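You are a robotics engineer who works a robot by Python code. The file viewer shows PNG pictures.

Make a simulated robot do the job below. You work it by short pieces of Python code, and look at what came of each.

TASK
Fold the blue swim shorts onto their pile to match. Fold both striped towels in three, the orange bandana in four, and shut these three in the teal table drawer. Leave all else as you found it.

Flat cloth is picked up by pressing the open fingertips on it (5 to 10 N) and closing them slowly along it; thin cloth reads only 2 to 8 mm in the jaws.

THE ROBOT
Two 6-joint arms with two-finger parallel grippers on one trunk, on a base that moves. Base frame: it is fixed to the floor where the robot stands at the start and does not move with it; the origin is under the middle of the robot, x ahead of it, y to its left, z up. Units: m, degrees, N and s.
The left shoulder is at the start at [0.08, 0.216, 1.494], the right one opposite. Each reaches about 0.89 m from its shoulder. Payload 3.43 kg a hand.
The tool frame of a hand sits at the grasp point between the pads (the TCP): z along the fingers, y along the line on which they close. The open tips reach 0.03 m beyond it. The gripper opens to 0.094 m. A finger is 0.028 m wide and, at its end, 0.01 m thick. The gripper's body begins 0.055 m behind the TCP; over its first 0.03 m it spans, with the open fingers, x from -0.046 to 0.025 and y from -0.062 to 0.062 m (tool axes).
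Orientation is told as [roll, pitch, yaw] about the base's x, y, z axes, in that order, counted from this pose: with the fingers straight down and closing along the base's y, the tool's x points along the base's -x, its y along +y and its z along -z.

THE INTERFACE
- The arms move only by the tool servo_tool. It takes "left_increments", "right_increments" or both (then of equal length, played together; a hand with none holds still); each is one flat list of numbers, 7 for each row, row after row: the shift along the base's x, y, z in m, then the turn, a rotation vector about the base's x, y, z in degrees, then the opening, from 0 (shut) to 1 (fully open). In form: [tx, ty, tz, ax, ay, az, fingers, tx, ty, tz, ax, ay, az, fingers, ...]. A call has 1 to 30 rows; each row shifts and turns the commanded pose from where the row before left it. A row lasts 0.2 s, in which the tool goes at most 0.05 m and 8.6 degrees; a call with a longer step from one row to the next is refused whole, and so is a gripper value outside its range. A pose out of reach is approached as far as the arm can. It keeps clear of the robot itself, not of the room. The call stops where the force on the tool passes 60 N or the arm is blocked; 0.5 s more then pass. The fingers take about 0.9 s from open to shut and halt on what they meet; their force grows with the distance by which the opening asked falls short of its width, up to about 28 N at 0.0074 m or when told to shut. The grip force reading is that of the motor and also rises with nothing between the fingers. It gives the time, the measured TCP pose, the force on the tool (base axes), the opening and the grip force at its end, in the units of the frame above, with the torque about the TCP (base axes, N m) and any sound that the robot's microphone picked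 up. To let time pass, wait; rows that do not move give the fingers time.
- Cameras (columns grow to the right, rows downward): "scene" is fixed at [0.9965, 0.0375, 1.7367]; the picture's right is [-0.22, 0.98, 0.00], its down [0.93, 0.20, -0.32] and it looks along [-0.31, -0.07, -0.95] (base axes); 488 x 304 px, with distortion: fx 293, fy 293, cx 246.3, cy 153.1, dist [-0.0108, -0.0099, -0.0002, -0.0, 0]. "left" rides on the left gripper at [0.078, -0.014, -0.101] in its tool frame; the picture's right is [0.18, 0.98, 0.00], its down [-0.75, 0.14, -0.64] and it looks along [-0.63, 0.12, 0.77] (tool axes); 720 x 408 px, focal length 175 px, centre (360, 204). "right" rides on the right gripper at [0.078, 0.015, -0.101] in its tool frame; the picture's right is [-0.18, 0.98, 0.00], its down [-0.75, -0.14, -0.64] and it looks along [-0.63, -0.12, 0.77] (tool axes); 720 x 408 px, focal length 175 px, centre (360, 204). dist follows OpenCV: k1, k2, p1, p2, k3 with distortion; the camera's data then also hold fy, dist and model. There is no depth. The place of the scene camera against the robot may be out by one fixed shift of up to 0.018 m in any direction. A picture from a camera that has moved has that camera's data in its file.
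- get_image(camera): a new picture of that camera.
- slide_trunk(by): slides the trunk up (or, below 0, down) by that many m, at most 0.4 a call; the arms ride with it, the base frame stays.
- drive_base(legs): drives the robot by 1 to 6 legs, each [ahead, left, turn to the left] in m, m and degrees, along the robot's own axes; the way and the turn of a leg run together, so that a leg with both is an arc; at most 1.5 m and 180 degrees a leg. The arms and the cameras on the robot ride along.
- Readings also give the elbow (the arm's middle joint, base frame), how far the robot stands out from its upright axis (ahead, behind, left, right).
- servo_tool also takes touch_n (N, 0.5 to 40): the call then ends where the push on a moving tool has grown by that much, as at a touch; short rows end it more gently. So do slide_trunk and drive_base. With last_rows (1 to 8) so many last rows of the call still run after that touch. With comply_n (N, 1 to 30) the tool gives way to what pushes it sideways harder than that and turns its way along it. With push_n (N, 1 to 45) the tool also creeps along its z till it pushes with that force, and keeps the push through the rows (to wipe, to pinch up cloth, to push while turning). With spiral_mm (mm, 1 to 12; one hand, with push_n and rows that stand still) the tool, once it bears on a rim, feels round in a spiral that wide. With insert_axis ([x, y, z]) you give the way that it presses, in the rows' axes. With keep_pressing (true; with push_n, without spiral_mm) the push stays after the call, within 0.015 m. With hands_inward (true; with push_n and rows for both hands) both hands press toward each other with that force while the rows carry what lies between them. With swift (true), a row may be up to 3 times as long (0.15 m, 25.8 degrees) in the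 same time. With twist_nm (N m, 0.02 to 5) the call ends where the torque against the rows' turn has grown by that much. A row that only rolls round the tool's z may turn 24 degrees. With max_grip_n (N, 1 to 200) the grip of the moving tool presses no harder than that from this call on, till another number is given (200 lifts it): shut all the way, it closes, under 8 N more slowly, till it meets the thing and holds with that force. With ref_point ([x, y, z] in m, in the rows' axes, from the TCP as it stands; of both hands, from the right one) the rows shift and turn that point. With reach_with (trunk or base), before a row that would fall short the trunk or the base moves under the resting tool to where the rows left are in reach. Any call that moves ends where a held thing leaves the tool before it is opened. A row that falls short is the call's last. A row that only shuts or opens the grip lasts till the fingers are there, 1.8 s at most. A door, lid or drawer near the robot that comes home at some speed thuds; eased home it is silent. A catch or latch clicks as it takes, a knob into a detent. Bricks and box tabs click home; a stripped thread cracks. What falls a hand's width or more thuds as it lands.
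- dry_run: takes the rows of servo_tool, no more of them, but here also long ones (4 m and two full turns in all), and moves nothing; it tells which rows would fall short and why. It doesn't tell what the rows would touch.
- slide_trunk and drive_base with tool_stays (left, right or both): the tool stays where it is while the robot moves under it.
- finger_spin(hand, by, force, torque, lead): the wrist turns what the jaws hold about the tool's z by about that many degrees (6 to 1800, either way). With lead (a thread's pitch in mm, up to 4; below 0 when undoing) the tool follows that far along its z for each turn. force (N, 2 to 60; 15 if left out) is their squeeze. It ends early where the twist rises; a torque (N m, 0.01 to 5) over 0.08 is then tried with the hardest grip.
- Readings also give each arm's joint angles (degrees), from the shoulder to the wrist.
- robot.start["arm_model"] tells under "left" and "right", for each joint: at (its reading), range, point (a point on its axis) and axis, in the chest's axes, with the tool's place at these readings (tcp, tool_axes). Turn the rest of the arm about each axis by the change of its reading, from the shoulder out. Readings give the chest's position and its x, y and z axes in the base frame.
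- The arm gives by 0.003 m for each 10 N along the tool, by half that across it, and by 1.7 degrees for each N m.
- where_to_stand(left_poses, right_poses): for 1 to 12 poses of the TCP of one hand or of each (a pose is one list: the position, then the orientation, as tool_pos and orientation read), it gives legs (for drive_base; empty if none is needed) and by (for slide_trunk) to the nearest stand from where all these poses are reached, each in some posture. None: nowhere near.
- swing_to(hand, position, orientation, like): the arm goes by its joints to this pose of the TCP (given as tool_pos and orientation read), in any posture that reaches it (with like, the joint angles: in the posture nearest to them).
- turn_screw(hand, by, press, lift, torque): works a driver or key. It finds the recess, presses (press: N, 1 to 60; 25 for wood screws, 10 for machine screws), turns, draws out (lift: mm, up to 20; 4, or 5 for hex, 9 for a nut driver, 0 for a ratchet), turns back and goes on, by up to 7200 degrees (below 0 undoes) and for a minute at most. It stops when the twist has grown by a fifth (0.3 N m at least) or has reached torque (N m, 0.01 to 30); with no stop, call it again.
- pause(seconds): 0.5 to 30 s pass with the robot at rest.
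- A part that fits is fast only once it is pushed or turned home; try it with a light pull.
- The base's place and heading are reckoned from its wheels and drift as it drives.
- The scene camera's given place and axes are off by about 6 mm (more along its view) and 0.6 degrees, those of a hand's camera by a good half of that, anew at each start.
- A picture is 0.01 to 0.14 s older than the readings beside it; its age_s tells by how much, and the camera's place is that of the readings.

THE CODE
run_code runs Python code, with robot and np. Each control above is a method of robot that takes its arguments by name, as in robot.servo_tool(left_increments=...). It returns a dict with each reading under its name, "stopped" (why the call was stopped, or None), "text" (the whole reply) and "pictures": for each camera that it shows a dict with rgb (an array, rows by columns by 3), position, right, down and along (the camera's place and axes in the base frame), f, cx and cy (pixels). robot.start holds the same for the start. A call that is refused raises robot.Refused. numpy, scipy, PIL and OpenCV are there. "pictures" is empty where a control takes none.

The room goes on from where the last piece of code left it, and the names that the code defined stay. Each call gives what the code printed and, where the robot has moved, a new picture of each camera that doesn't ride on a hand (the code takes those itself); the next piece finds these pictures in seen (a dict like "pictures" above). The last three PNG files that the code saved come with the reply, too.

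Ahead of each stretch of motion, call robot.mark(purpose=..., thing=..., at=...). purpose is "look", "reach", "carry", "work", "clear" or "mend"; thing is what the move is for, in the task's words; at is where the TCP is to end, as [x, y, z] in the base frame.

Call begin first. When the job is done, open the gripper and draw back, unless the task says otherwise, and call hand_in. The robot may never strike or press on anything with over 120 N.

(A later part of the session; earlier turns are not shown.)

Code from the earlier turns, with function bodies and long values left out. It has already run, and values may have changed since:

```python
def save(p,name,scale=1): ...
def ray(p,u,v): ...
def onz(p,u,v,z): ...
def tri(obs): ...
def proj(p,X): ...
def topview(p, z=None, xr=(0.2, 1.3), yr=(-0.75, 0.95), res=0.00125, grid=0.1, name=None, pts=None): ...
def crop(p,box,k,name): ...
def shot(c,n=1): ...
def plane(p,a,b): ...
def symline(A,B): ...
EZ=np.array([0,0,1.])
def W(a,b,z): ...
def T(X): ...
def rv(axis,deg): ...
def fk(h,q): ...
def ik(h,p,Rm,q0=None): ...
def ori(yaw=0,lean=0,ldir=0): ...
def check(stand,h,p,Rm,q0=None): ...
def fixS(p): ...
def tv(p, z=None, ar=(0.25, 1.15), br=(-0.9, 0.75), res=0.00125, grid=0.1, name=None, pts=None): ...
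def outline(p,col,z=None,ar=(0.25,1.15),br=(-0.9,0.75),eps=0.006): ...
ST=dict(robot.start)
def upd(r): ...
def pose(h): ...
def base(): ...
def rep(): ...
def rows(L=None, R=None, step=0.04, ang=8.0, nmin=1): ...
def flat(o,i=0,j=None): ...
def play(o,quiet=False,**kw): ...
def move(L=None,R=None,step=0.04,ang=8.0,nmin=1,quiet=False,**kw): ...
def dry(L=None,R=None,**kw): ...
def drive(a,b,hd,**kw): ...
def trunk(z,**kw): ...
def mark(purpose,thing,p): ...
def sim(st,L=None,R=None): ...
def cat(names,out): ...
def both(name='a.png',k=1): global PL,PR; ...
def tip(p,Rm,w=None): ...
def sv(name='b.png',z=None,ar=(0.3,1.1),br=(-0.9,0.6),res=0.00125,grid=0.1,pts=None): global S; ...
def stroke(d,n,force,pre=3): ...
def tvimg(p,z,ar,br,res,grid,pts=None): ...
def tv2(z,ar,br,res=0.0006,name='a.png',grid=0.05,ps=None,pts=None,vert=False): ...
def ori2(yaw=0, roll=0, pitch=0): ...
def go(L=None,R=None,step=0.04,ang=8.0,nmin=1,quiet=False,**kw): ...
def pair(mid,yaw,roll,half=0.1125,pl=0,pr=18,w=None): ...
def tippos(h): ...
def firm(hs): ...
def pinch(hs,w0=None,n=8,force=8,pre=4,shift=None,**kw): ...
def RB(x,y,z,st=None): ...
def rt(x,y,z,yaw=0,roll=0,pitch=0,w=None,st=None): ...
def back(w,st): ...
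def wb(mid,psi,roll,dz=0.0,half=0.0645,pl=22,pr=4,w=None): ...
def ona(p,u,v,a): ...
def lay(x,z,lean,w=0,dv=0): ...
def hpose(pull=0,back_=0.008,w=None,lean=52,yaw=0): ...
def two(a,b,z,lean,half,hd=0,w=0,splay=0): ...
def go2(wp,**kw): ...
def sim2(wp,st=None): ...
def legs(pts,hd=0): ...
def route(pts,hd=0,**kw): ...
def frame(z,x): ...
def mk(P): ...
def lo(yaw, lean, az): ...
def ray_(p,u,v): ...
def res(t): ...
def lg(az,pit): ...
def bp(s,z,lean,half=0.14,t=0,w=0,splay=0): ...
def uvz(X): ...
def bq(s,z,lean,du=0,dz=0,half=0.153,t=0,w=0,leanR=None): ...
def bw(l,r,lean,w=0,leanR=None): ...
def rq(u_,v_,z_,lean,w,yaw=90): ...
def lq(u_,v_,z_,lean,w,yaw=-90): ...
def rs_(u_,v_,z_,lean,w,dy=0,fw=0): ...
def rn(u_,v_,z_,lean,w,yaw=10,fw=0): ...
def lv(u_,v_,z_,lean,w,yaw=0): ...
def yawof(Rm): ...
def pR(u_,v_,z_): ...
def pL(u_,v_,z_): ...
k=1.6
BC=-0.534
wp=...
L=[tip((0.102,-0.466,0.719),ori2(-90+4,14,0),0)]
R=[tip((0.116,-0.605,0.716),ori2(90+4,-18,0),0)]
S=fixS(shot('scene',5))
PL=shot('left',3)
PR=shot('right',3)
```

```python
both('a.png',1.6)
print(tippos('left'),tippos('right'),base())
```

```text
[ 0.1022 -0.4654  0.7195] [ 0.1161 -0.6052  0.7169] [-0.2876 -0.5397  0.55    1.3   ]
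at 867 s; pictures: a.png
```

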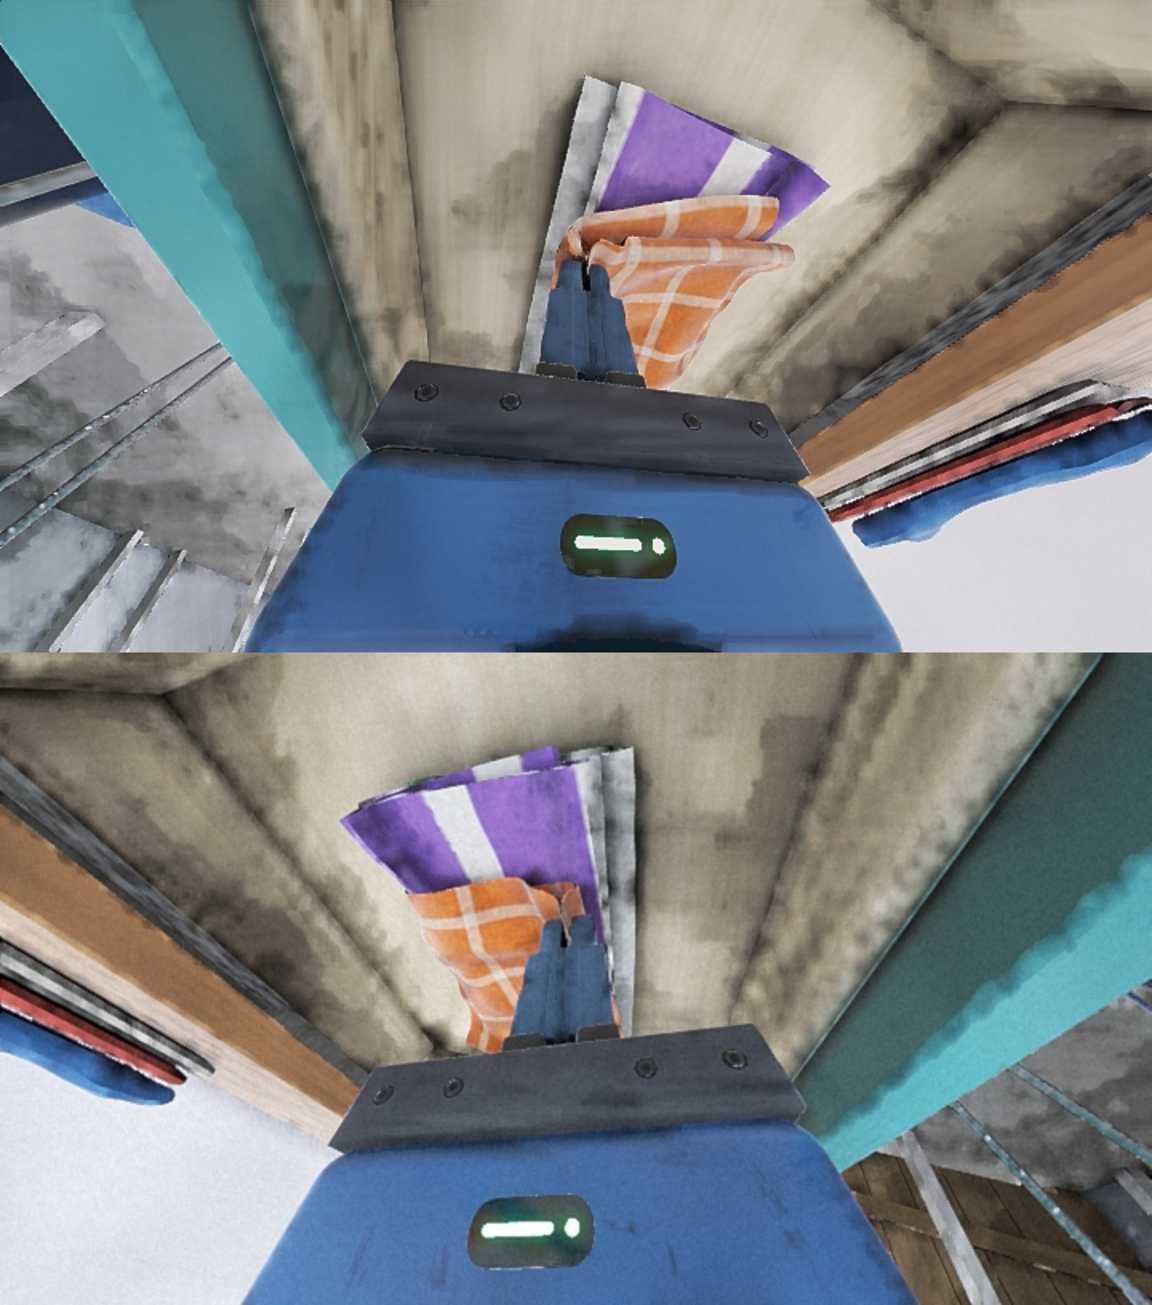

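```python
S=shot('scene',4)
save(S,'s.png',2.5)
crop(PL,(300,20,540,260),4,'l.png'); crop(PR,(190,30,430,270),4,'r.png')
```

```text
at 867 s; pictures: s.png, l.png, r.png
```

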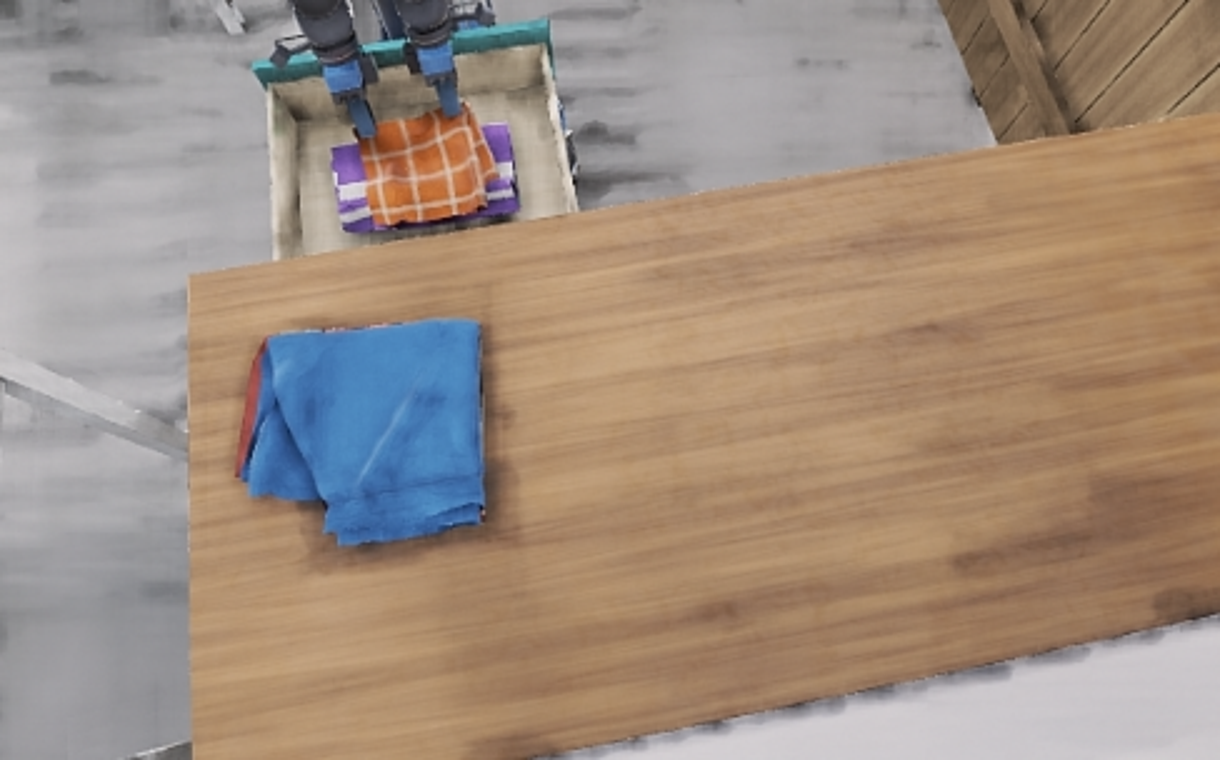

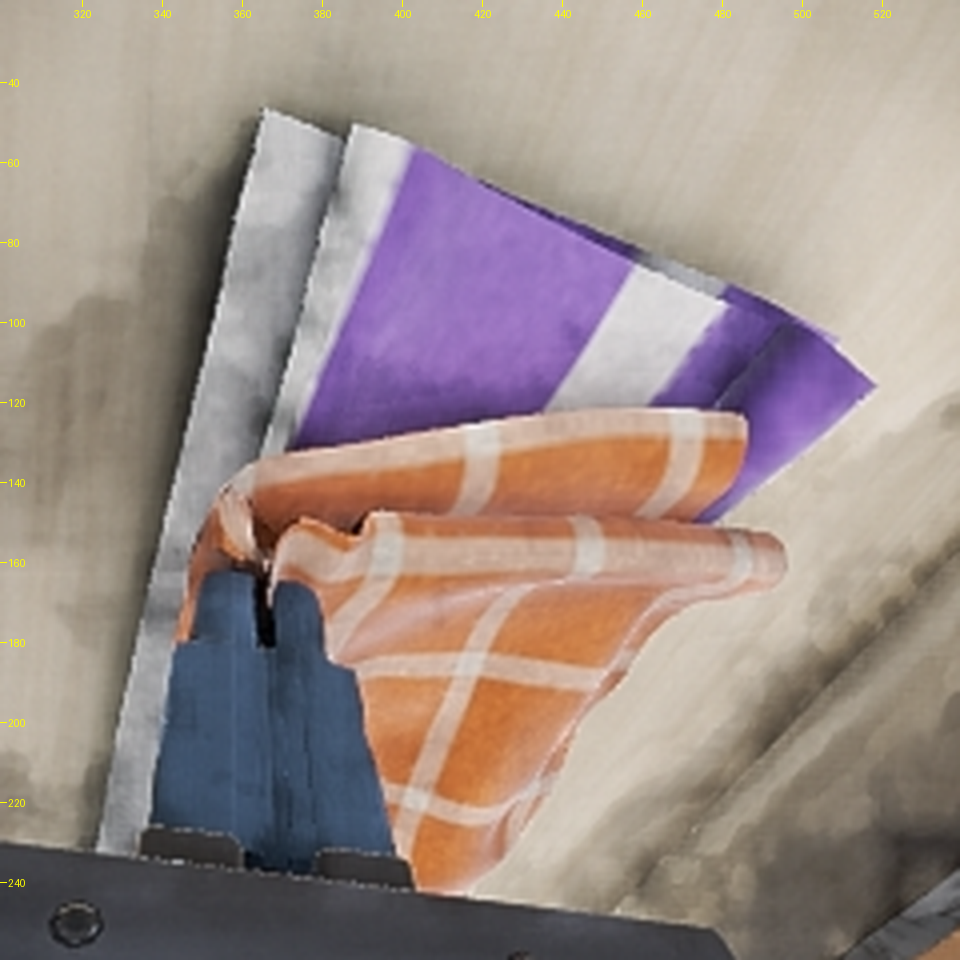

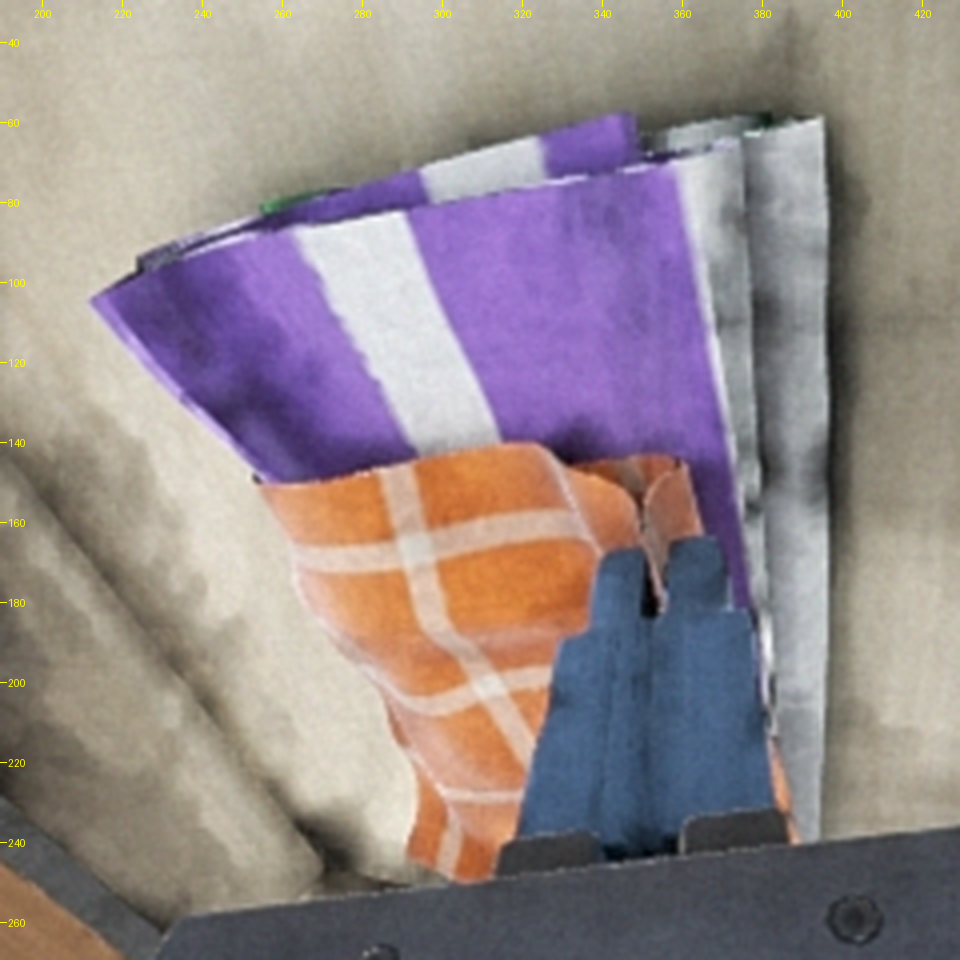

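```python
lp=tippos('left'); rp=tippos('right')
RL=pose('left')[1]; RR=pose('right')[1]
mark('clear','orange bandana',(rp[0],rp[1],0.84))
go([tip(lp+[0,0,-0.004],RL,0.0),tip(lp+[0,0,-0.002],RL,0.035),tip(lp+[0,0,0.002],RL,0.04)],
   [tip(rp+[0,0,-0.004],RR,0.0),tip(rp+[0,0,-0.002],RR,0.035),tip(rp+[0,0,0.002],RR,0.04)],nmin=2,quiet=True)
go([tip(lp+[0,0,0.035],RL,0.04),tip(lp+[-0.01,0,0.10],RL,0.04)],[tip(rp+[0,0,0.035],RR,0.04),tip(rp+[-0.015,0,0.10],RR,0.04)],step=0.02)
both('a.png',1.6)
S=shot('scene',4); crop(S,(90,0,250,120),7,'s.png')
```

```text
t 870.1 stopped: None base [-0.288 -0.54   0.55   1.3  ]
  left [ 0.0849 -0.4654  0.8485] z [ 0.24  0.02 -0.97] y [0.97 0.07 0.24] F [ 0.3 -0.5  0.1] w 0.0403 g 0.0 q [ -31.   -8.    0.  125.   -8. -106.  -59.]
  right [ 0.0918 -0.6055  0.8448] z [ 0.31  0.01 -0.95] y [-0.95 -0.06 -0.31] F [ 0.1  0.1 -0.2] w 0.0396 g 0.1 q [ -32.  -10.    0.  125.   -9. -100.  -64.]
  > left joints allow a turn about the tool's z of: [110.0, -230.0]
  > right joints allow a turn about the tool's z of: [230.0, -100.0]
  > stops so far: 2, the hardest at 60 N
at 870 s; pictures: scene, a.png, s.png
```

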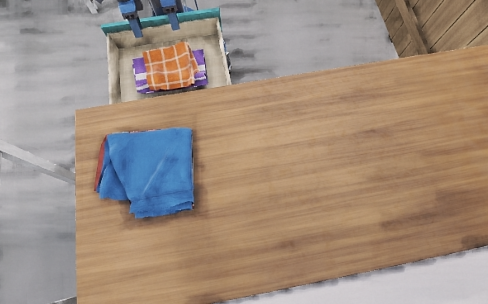

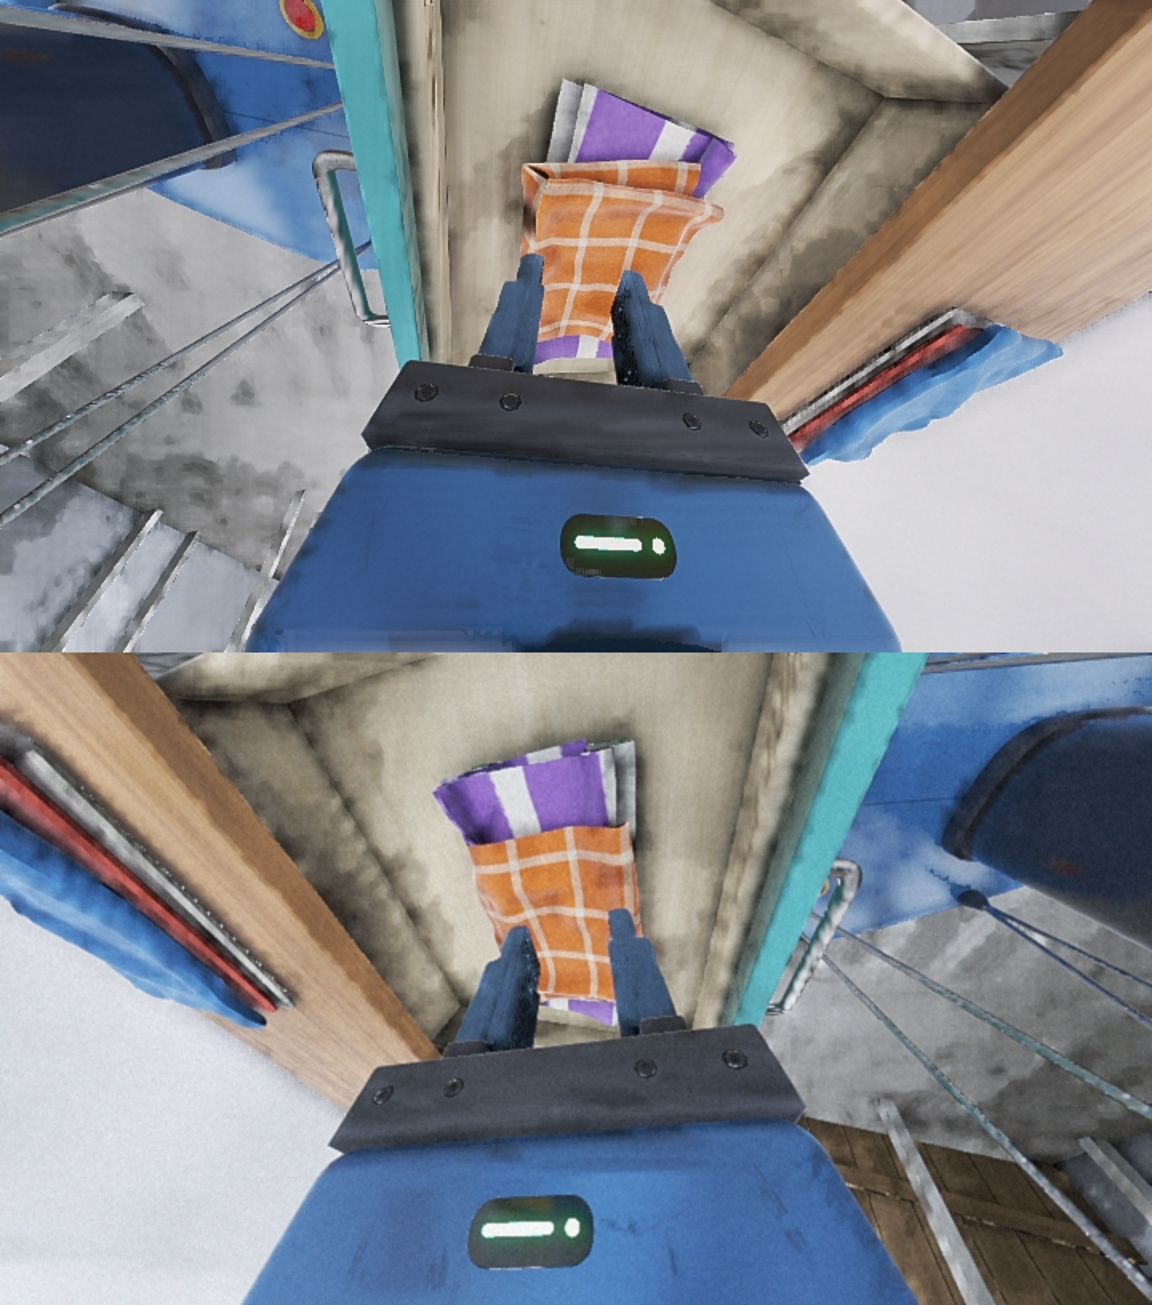

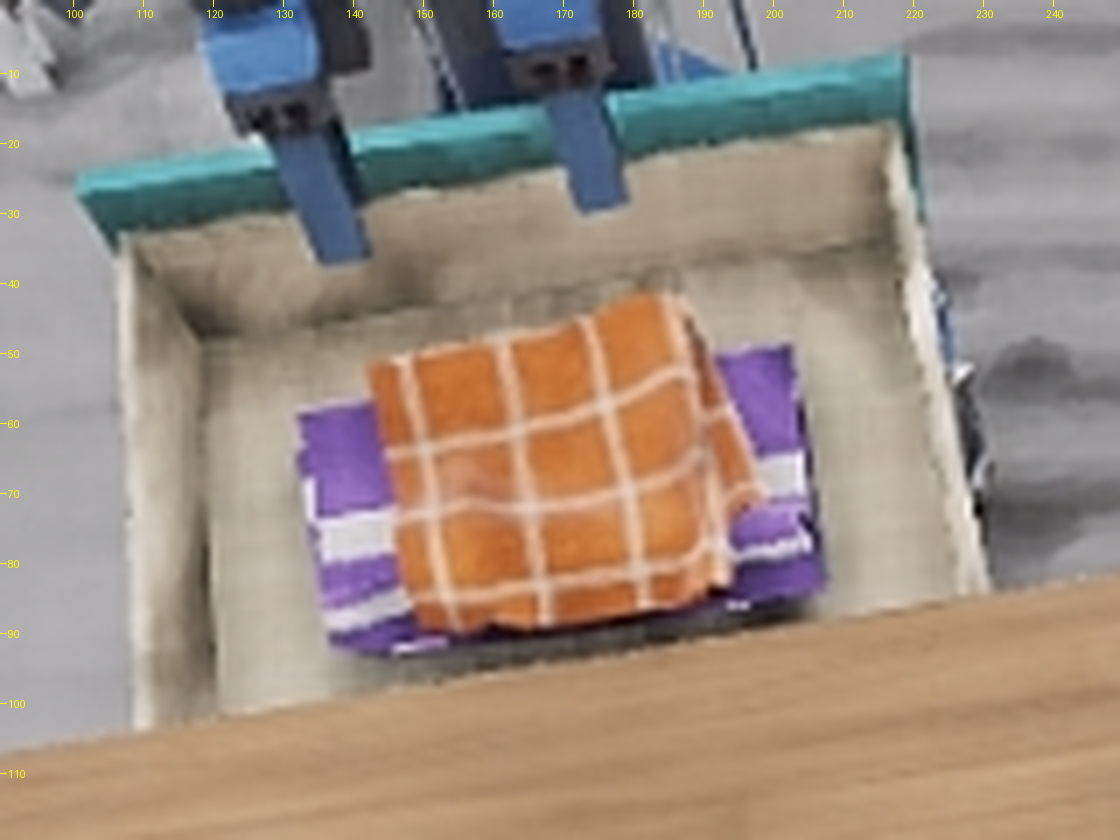

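```python
PL=shot('left',4); PR=shot('right',4)
crop(PL,(310,30,480,240),5,'l.png'); crop(PR,(255,35,425,245),5,'r.png')
S=shot('scene',10); crop(S,(122,35,217,105),12,'s.png')
```

```text
at 870 s; pictures: l.png, r.png, s.png
```

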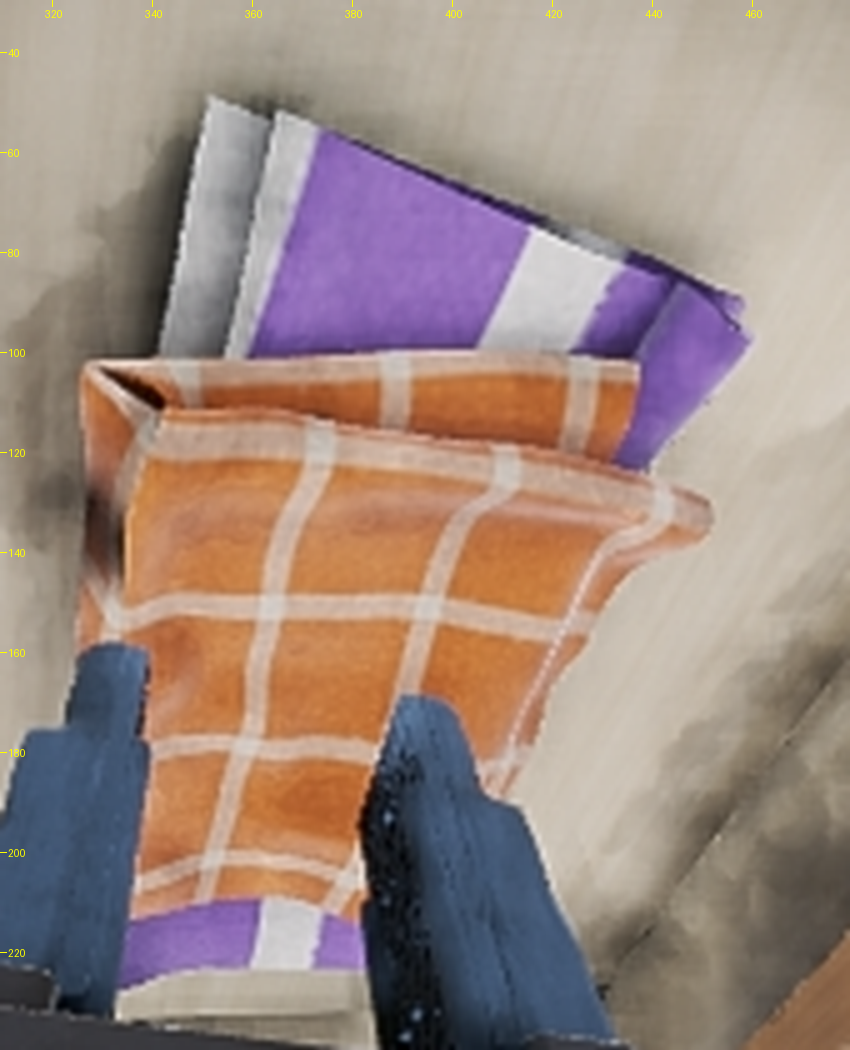

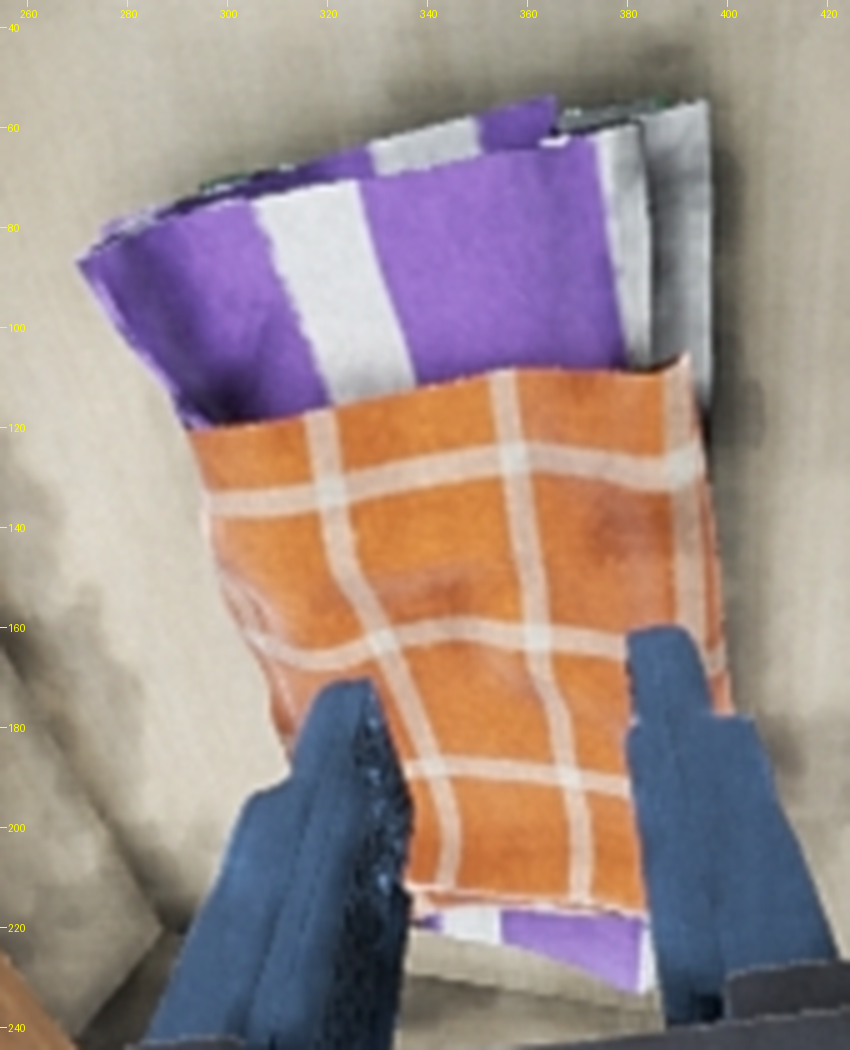

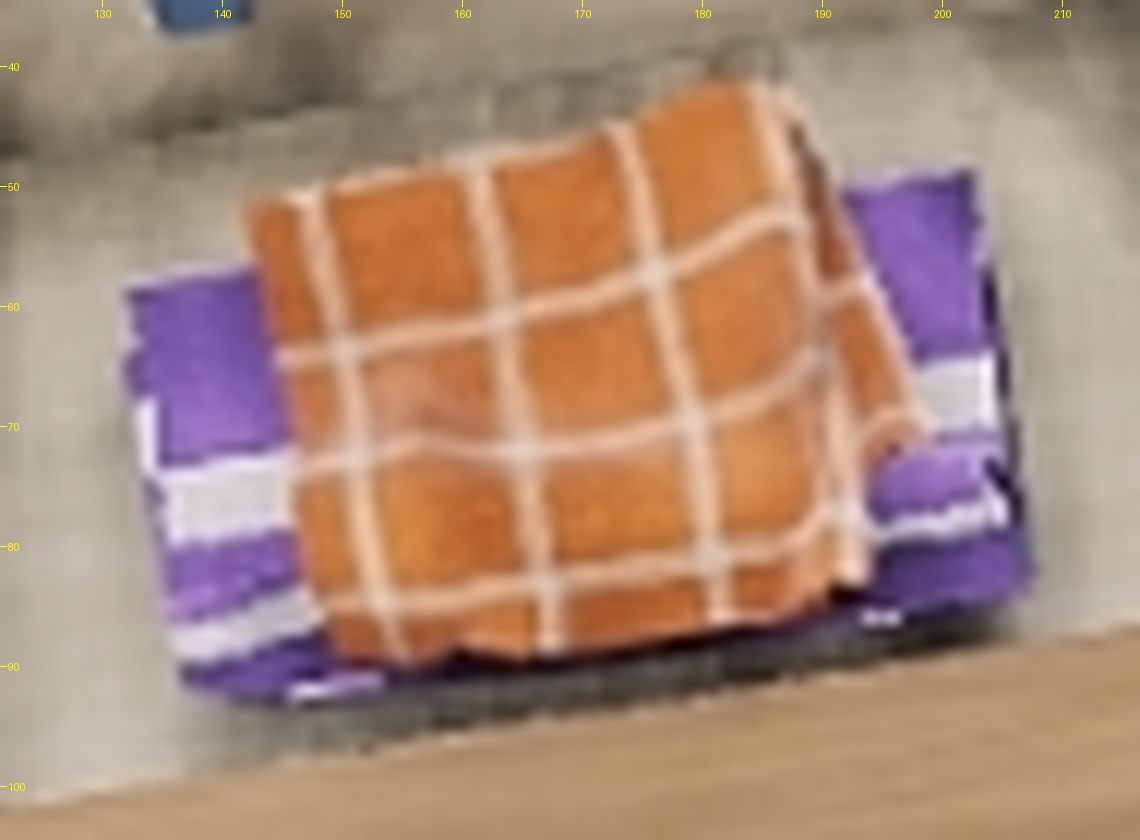

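```python
PL0=dict(PL); PL0['position']=np.array(PL['position'])+ (W(*lp)-W(*tippos('left')))
PR0=dict(PR); PR0['position']=np.array(PR['position'])+ (W(*rp)-W(*tippos('right')))
for nm,a_,b_ in [('green near',(366,47),(351.5,48.5)),('purple near',(388,50),(365,51.5)),('p/w',(403,56),(373.5,55.5)),('w0',(458,86),(415.5,75)),('w1',(481,95),(435,82)),('crease',(497,101),(446,86.5)),('flap corner',(518,115.5),(460,97)),('lower corner',(509,104),(458,89.5)),('band lower',(486,123),(437,102.5)),('band top',(496,158),(452,133))]:
    X,e=tri([(PL0,*a_),(PL,*b_)]); print('L',nm,T(X).round(3),e,proj(fixS(S),X).round(1))
for nm,a_,b_ in [('green near',(395,59),(396,54.5)),('purple near',(375,65),(383,59.5)),('p/w',(358,70.5),(374,62)),('w0',(291,82),(326,70.5)),('w1',(262,87),(305,74.5)),('flap corner',(212,104),(270,86.5)),('under corner',(347,58),(365,53.5)),('band far',(253,149),(292,121))]:
    X,e=tri([(PR0,*a_),(PR,*b_)]); print('R',nm,T(X).round(3),e,proj(fixS(S),X).round(1))
```

```text
L green near [ 0.093 -0.381  0.68 ] [0.0004, 0.0004] [201.2  47.4]
L purple near [ 0.107 -0.38   0.689] [0.0001, 0.0001] [201.6  48.6]
L p/w [ 0.114 -0.381  0.7  ] [0.0002, 0.0002] [201.2  48.3]
L w0 [ 0.181 -0.385  0.683] [0.0002, 0.0002] [202.9  64.1]
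L w1 [ 0.22  -0.385  0.675] [0.0003, 0.0003] [204.3  73. ]
L crease [ 0.235 -0.386  0.683] [0.0001, 0.0001] [204.4  75. ]
L flap corner [ 0.253 -0.392  0.699] [0.0002, 0.0002] [203.   76.8]
L lower corner [ 0.266 -0.385  0.672] [0.0002, 0.0002] [206.   82.7]
L band lower [ 0.221 -0.406  0.698] [0.0005, 0.0005] [198.7  70.8]
L band top [ 0.285 -0.441  0.687] [0.0014, 0.0014] [192.6  86.9]
R green near [ 0.093 -0.68   0.684] [0.0, 0.0] [131.6  57.3]
R purple near [ 0.112 -0.677  0.664] [0.0003, 0.0003] [134.3  63.8]
R p/w [ 0.113 -0.677  0.705] [0.0003, 0.0003] [130.7  58. ]
R w0 [ 0.182 -0.674  0.681] [0.0, 0.0] [134.3  75.3]
R w1 [ 0.213 -0.673  0.684] [0.0001, 0.0001] [134.8  81.2]
R flap corner [ 0.259 -0.667  0.704] [0.0001, 0.0001] [135.2  87.9]
R under corner [ 0.13  -0.684  0.676] [0.0003, 0.0003] [131.7  66. ]
R band far [ 0.25  -0.619  0.695] [0.0003, 0.0003] [147.7  85.5]
at 870 s; pictures: none, as the robot has not moved
```

```python
SF=fixS(S)
F={'S0C1':((338,116),None,(185,41.5)),'S0C2':((332,153),None,(173.5,45)),'S0C3':(None,(395,166),(161.5,48)),'S0C4':(None,(390,130),(147.5,51)),
'S1C1':((373,118),(370.5,214),(187.8,52.3)),'S1C2':((363.5,151),(368,190),(175.8,57.3)),'S1C3':((358,178.5),(362,162),(163.3,61)),'S1C4':((352,201.5),(357,127),(150.2,63.5)),
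'S2C1':((411,124),(344,212),(190.3,63.3)),'S2C2':((395,151.5),(343,188),(178.8,69.5)),'S2C3':(None,(331,163),(165.2,72)),'S2C4':(None,(320,133),(151.3,72.7)),
'S3C1':((442,130),None,(191,78)),'S3C2':((423,154.5),None,(180.5,81)),'S3C3':((412,182),(305,162),(166.8,83)),'S3C4':(None,(296,135),(153.3,85)),
'up corner':((452,132),None,(193.5,83)),'low corner':((437,102.5),None,(199,70.5)),'low S3':((425.5,102),None,(198,68)),'low S2':((388,101),None,(194,57.5)),'apex L':((326.5,103),None,(187,42)),'near R corner':(None,(392,105),(142,52))}
for k_,(l_,r_,s_) in F.items():
    ob=[(p,*x) for p,x in((PL,l_),(PR,r_),(SF,s_)) if x is not None]
    X,e=tri(ob); print(k_,T(X).round(3),e)
```

```text
S0C1 [ 0.083 -0.444  0.719] [0.0012, 0.0012]
S0C2 [ 0.085 -0.495  0.711] [0.0014, 0.0014]
S0C3 [ 0.088 -0.549  0.702] [0.0043, 0.0043]
S0C4 [ 0.095 -0.606  0.708] [0.0019, 0.0019]
S1C1 [ 0.133 -0.442  0.705] [0.0008, 0.0055, 0.0052]
S1C2 [ 0.137 -0.494  0.693] [0.0012, 0.0034, 0.0027]
S1C3 [ 0.143 -0.548  0.689] [0.0017, 0.0037, 0.0025]
S1C4 [ 0.144 -0.604  0.688] [0.0019, 0.0035, 0.0022]
S2C1 [ 0.19  -0.439  0.706] [0.0003, 0.0056, 0.0057]
S2C2 [ 0.193 -0.489  0.686] [0.0005, 0.0016, 0.0018]
S2C3 [ 0.2   -0.546  0.693] [0.0029, 0.0029]
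S2C4 [ 0.2   -0.601  0.703] [0.003, 0.003]
S3C1 [ 0.251 -0.44   0.7  ] [0.0011, 0.0011]
S3C2 [ 0.249 -0.486  0.688] [0.0001, 0.0001]
S3C3 [ 0.254 -0.544  0.692] [0.0015, 0.0041, 0.0031]
S3C4 [ 0.252 -0.597  0.695] [0.0006, 0.0006]
up corner [ 0.274 -0.436  0.697] [0.0024, 0.0024]
low corner [ 0.221 -0.405  0.699] [0.0009, 0.0009]
low S3 [ 0.205 -0.408  0.695] [0.0013, 0.0013]
low S2 [ 0.15  -0.419  0.694] [0.0015, 0.0015]
apex L [ 0.07  -0.438  0.699] [0.0008, 0.0008]
near R corner [ 0.092 -0.632  0.704] [0.0035, 0.0035]
at 870 s; pictures: none, as the robot has not moved
```

```python
Rs=lo(0,33,-90)
print(Rs.round(2))
def scoop(a,b,z,w,Rm=Rs):  # (a,b,z): inner edge of the lower (left) fingertip
    y=Rm[:,1] if Rm[1,1]>0 else -Rm[:,1]
    return tip(np.array([a,b,z])-y*w/2,Rm,w)
R2=rv(EZ,11)@Rs
sim(base(),L=[scoop(0.18,-0.425,0.74,0.045),scoop(0.18,-0.425,0.695,0.045),scoop(0.18,-0.45,0.695,0.045),scoop(0.125,-0.44,0.715,0,R2),scoop(0.125,-0.42,0.80,0.04,R2)])
print(robot.dry_run(**flat(rows([scoop(0.18,-0.425,0.74,0.045),scoop(0.18,-0.425,0.695,0.045),scoop(0.125,-0.44,0.715,0,R2)],None)))['text'][:600])
```

```text
[[-1.    0.    0.  ]
 [-0.    0.84 -0.54]
 [-0.   -0.54 -0.84]]
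left [ 0.18  -0.428  0.777] [  1.   5.   0.  93.  33. -97.   3.] err 0.0 elbow [-0.14 -0.32  0.94]
left [ 0.18  -0.428  0.732] [  1.   6.   0.  84.  33. -90.  -1.] err 0.0 elbow [-0.14 -0.32  0.94]
left [ 0.18  -0.453  0.732] [ -3.   6.   0.  84.  33. -88.   2.] err 0.0 elbow [-0.14 -0.33  0.94]
left [ 0.122 -0.424  0.74 ] [  1.  -7.   0.  99.  33. -87.   9.] err 0.0 elbow [-0.22 -0.32  0.94]
left [ 0.125 -0.42   0.836] [   2.   -5.    0.  115.   33. -102.   18.] err 0.0 elbow [-0.21 -0.32  0.94]
every row is in reach
at 870 s; pictures: scene
```

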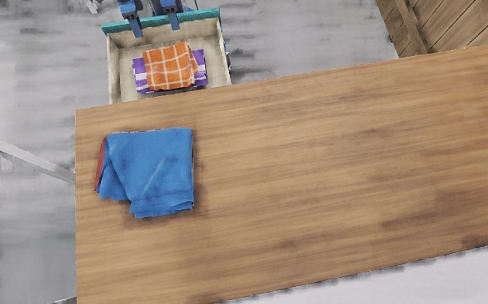

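```python
mark('mend','orange bandana',scoop(0.18,-0.423,0.725,0.045)[0])
Rmid=lo(-15,27,-82)
go([tip((0.165,-0.445,0.785),Rmid,0.045),scoop(0.18,-0.423,0.725,0.045)],None,step=0.025)
PL1=PL; PR1=PR
both('a.png',1.6)
crop(PL,(230,60,490,280),4,'l.png')
```

```text
t 873.2 stopped: None base [-0.288 -0.54   0.55   1.3  ]
  left [ 0.1805 -0.4253  0.762 ] z [ 0.   -0.55 -0.83] y [-0.    0.83 -0.55] F [-0.3 -1.6 -1.2] w 0.0432 g 0.0 q [  1.   6.   0.  89.  34. -95.   1.]
  right [ 0.092  -0.6055  0.8445] z [ 0.31  0.01 -0.95] y [-0.95 -0.06 -0.31] F [-1.2 -1.   0.9] w 0.0396 g 0.0 q [ -32.  -10.    0.  125.   -9. -100.  -64.]
  > left joints allow a turn about the tool's z of: [170.0, -170.0]
  > stops so far: 2, the hardest at 60 N
at 873 s; pictures: scene, a.png, l.png
```

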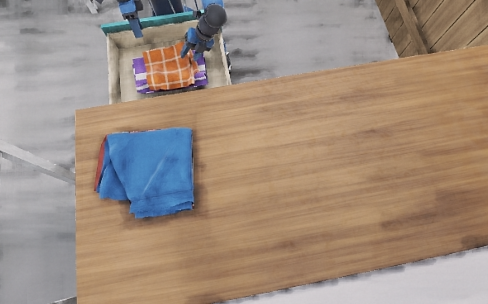

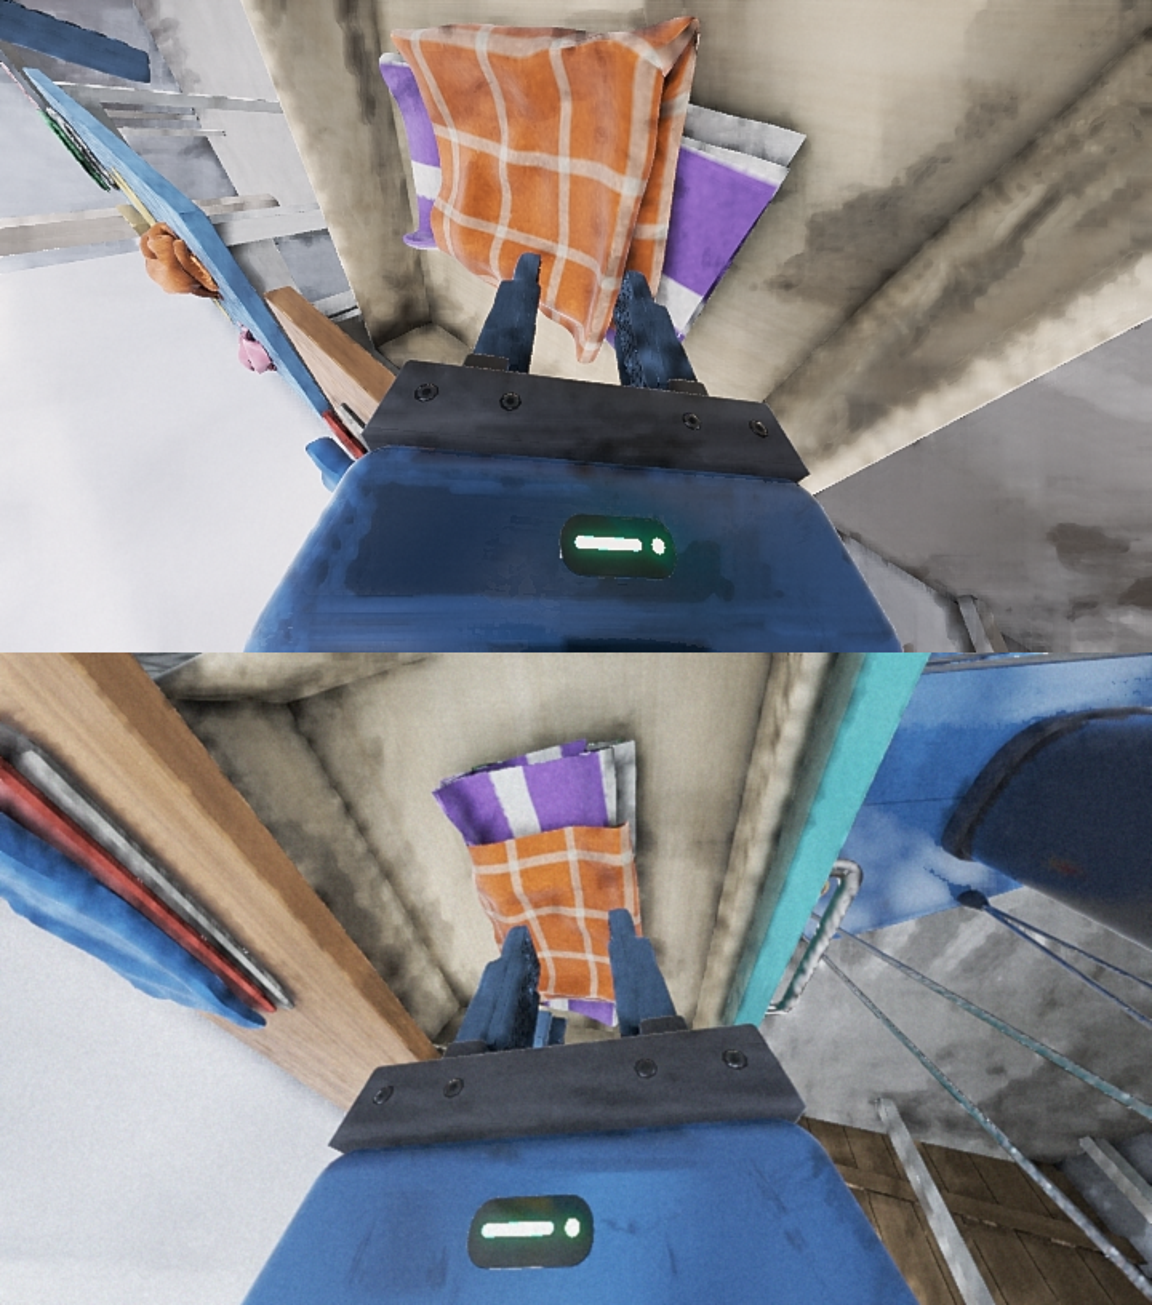

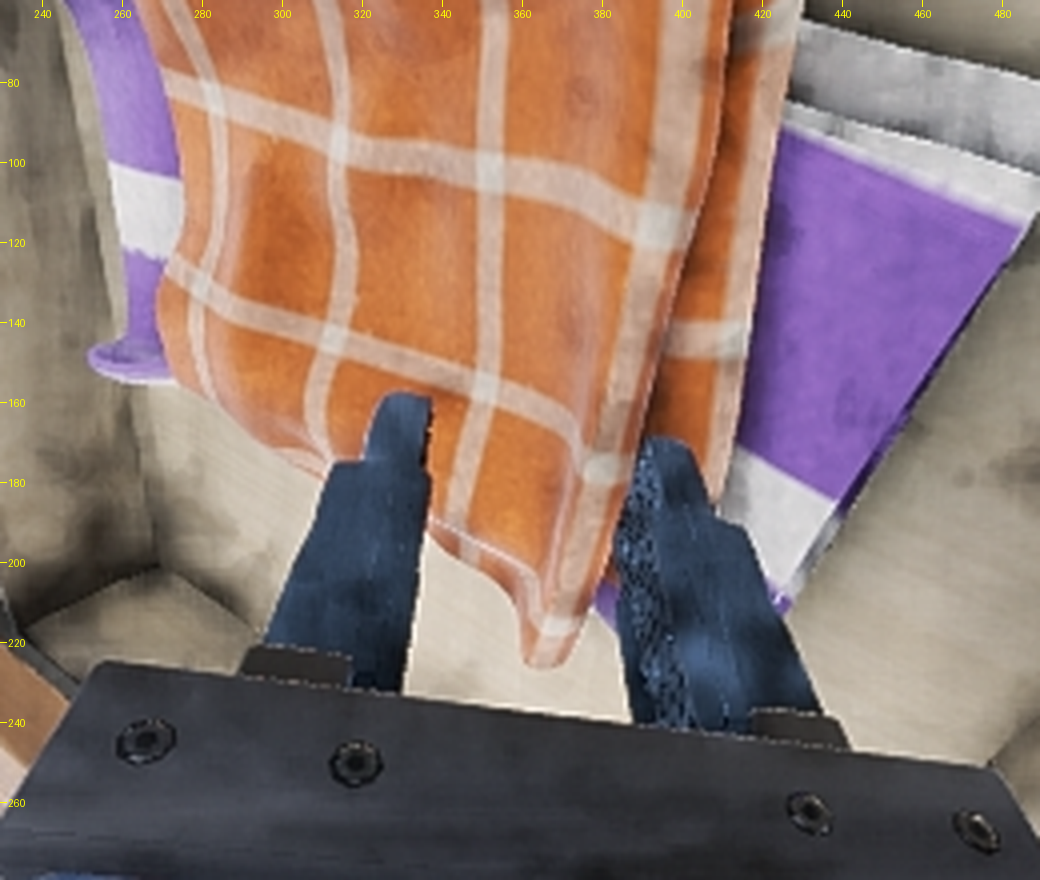

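```python
for nm,a_,b_ in [('S1C1',(373,118),(393,116)),('S2C1',(411,124),(379,176)),('S3C1',(442,130),(368,216)),('edge S1',(373,113),(403,117)),('edge S2',(411,118.5),(388,178)),('low S2',(388,100.5),(417,144)),('low S1',(347,101.5),(428,68)),('S1C2',(363.5,151),(352,103)),('S2C2',(395,151.5),(351,156)),('purple w0',(415.5,75),(439,185)),('purple p/w',(373.5,55.5),(485,116)),('apex',(326.5,103),(435,11)),('S0C1',(338,116),(413,42))]:
    X,e=tri([(PL1,*a_),(PL,*b_)]); print(nm,T(X).round(4),e)
print(T(np.array(PL['position'])))
p,Rm=pose('left'); w_=ST['left_grip_width']
for dx in(-0.014,0.014):
  for s_ in(-1,1):
    q=p+0.03*Rm[:,2]+s_*w_/2*Rm[:,1]+dx*Rm[:,0]; print(dx,s_,q.round(4),proj(PL,W(*q)).round(1))
```

```text
S1C1 [ 0.1348 -0.4439  0.697 ] [0.0001, 0.0001]
S2C1 [ 0.1943 -0.4404  0.6978] [0.0006, 0.0006]
S3C1 [ 0.2534 -0.4391  0.6973] [0.0002, 0.0002]
edge S1 [ 0.1354 -0.4386  0.6884] [0.0011, 0.0011]
edge S2 [ 0.2051 -0.4373  0.6743] [0.0007, 0.0007]
low S2 [ 0.1554 -0.4202  0.6792] [0.0015, 0.0015]
low S1 [ 0.0985 -0.4339  0.6802] [0.0008, 0.0008]
S1C2 [ 0.1397 -0.4984  0.6816] [0.0005, 0.0005]
S2C2 [ 0.2009 -0.4945  0.6727] [0.0007, 0.0007]
purple w0 [ 0.1865 -0.3838  0.6734] [0.001, 0.001]
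purple p/w [ 0.1164 -0.3801  0.693 ] [0.0009, 0.0009]
apex [ 0.0706 -0.4389  0.6915] [0.001, 0.001]
S0C1 [ 0.0872 -0.4503  0.6887] [0.0026, 0.0026]
[ 0.1015 -0.3824  0.8543]
-0.014 -1 [ 0.1946 -0.4598  0.7489] [333.8 187.4]
-0.014 1 [ 0.1945 -0.4237  0.7251] [380.1 194.4]
0.014 -1 [ 0.1666 -0.4599  0.7488] [337. 159.]
0.014 1 [ 0.1665 -0.4238  0.725 ] [388.8 167.9]
at 873 s; pictures: none, as the robot has not moved
```

```python
mark('mend','orange bandana',scoop(0.175,-0.448,0.684,0.045)[0])
go([scoop(0.175,-0.422,0.70,0.045),scoop(0.175,-0.426,0.684,0.045),scoop(0.175,-0.448,0.684,0.045)],None,step=0.012)
PL2=PL
both('a.png',1.2)
crop(PL,(230,40,490,260),4,'l.png')
```

```text
t 874.9 stopped: None base [-0.288 -0.54   0.55   1.3  ]
  left [ 0.1749 -0.4508  0.7216] z [-0.   -0.54 -0.84] y [-0.    0.84 -0.54] F [-1.  -0.4 -0.5] w 0.0432 g 0.0 q [ -3.   6.   0.  82.  33. -87.   1.]
  right [ 0.0918 -0.6056  0.8446] z [ 0.31  0.01 -0.95] y [-0.95 -0.06 -0.31] F [-1.2 -1.   0.9] w 0.0396 g 0.1 q [ -32.  -10.    0.  125.   -9. -100.  -64.]
  > left joints allow a turn about the tool's z of: [170.0, -170.0]
  > stops so far: 2, the hardest at 60 N
at 875 s; pictures: scene, a.png, l.png
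```

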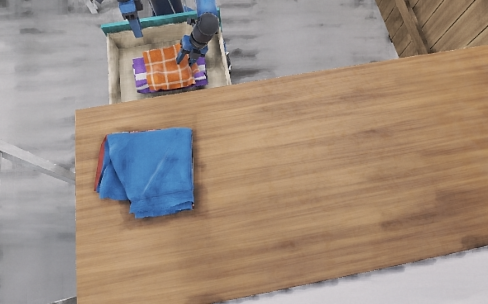

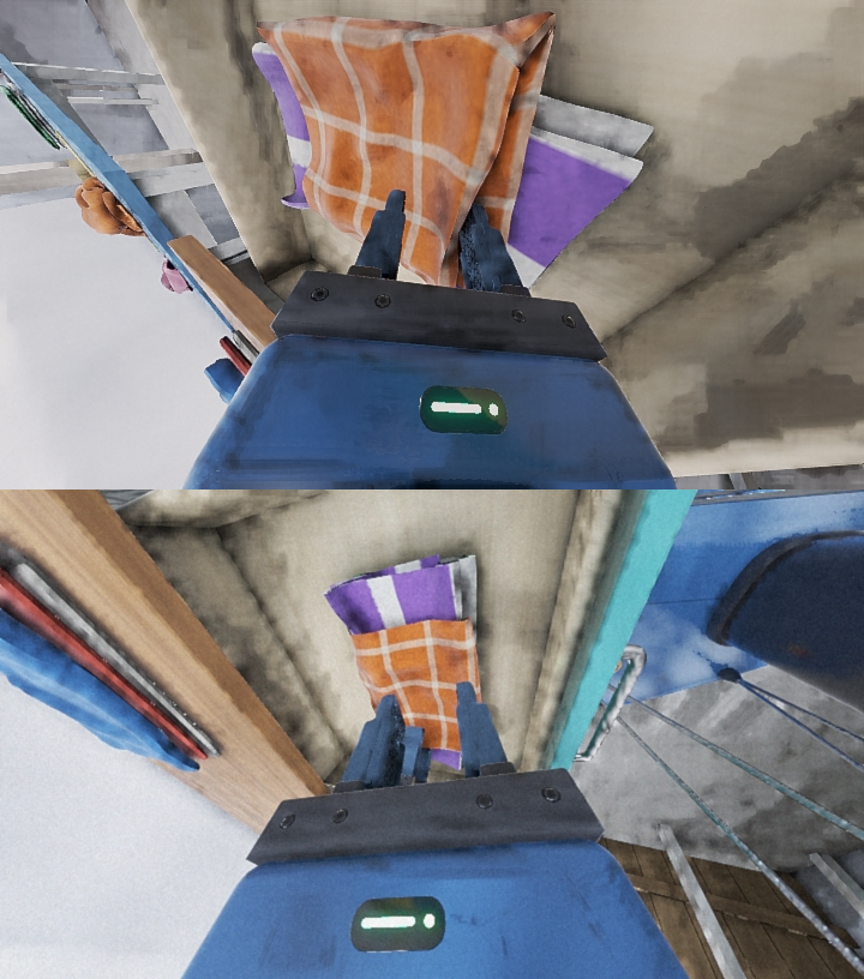

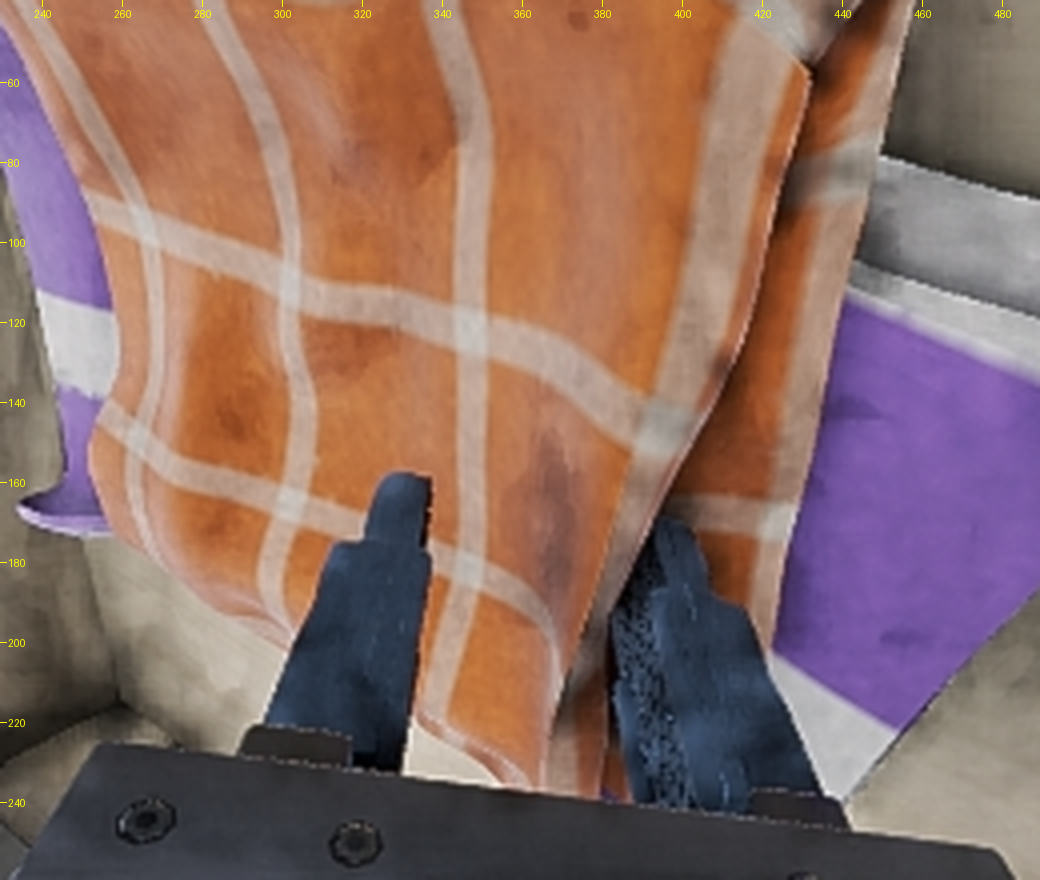

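```python
mark('mend','orange bandana',scoop(0.172,-0.448,0.70,0.0)[0])
ws=np.linspace(0.045,0,9)
wp=[]
for i in range(1,9):
    p_,R_,_=scoop(0.175,-0.448-0.004*min(i,4)/4,0.684,ws[i-1]); wp.append((p_,R_,ws[i]))
wp+= [scoop(0.175,-0.452,0.684,0.0)]*3+[scoop(0.172,-0.448,0.70,0.0)]
go(wp,None,step=0.012)
both('a.png',1.2)
crop(PL,(230,20,490,260),4,'l.png')
```

```text
t 878.0 stopped: None base [-0.288 -0.54   0.55   1.3  ]
  left [ 0.1716 -0.4313  0.7251] z [ 0.   -0.55 -0.83] y [ 0.    0.83 -0.55] F [ 0.3 -1.1 -2. ] w 0.0022 g 28.0 q [  0.   5.   0.  84.  33. -89.  -2.]
  right [ 0.0918 -0.6055  0.8446] z [ 0.31  0.01 -0.95] y [-0.95 -0.06 -0.31] F [-1.2 -1.   0.9] w 0.0396 g 0.0 q [ -32.  -10.    0.  125.   -9. -100.  -64.]
  > left joints allow a turn about the tool's z of: [170.0, -170.0]
  > stops so far: 2, the hardest at 60 N
at 878 s; pictures: scene, a.png, l.png
```

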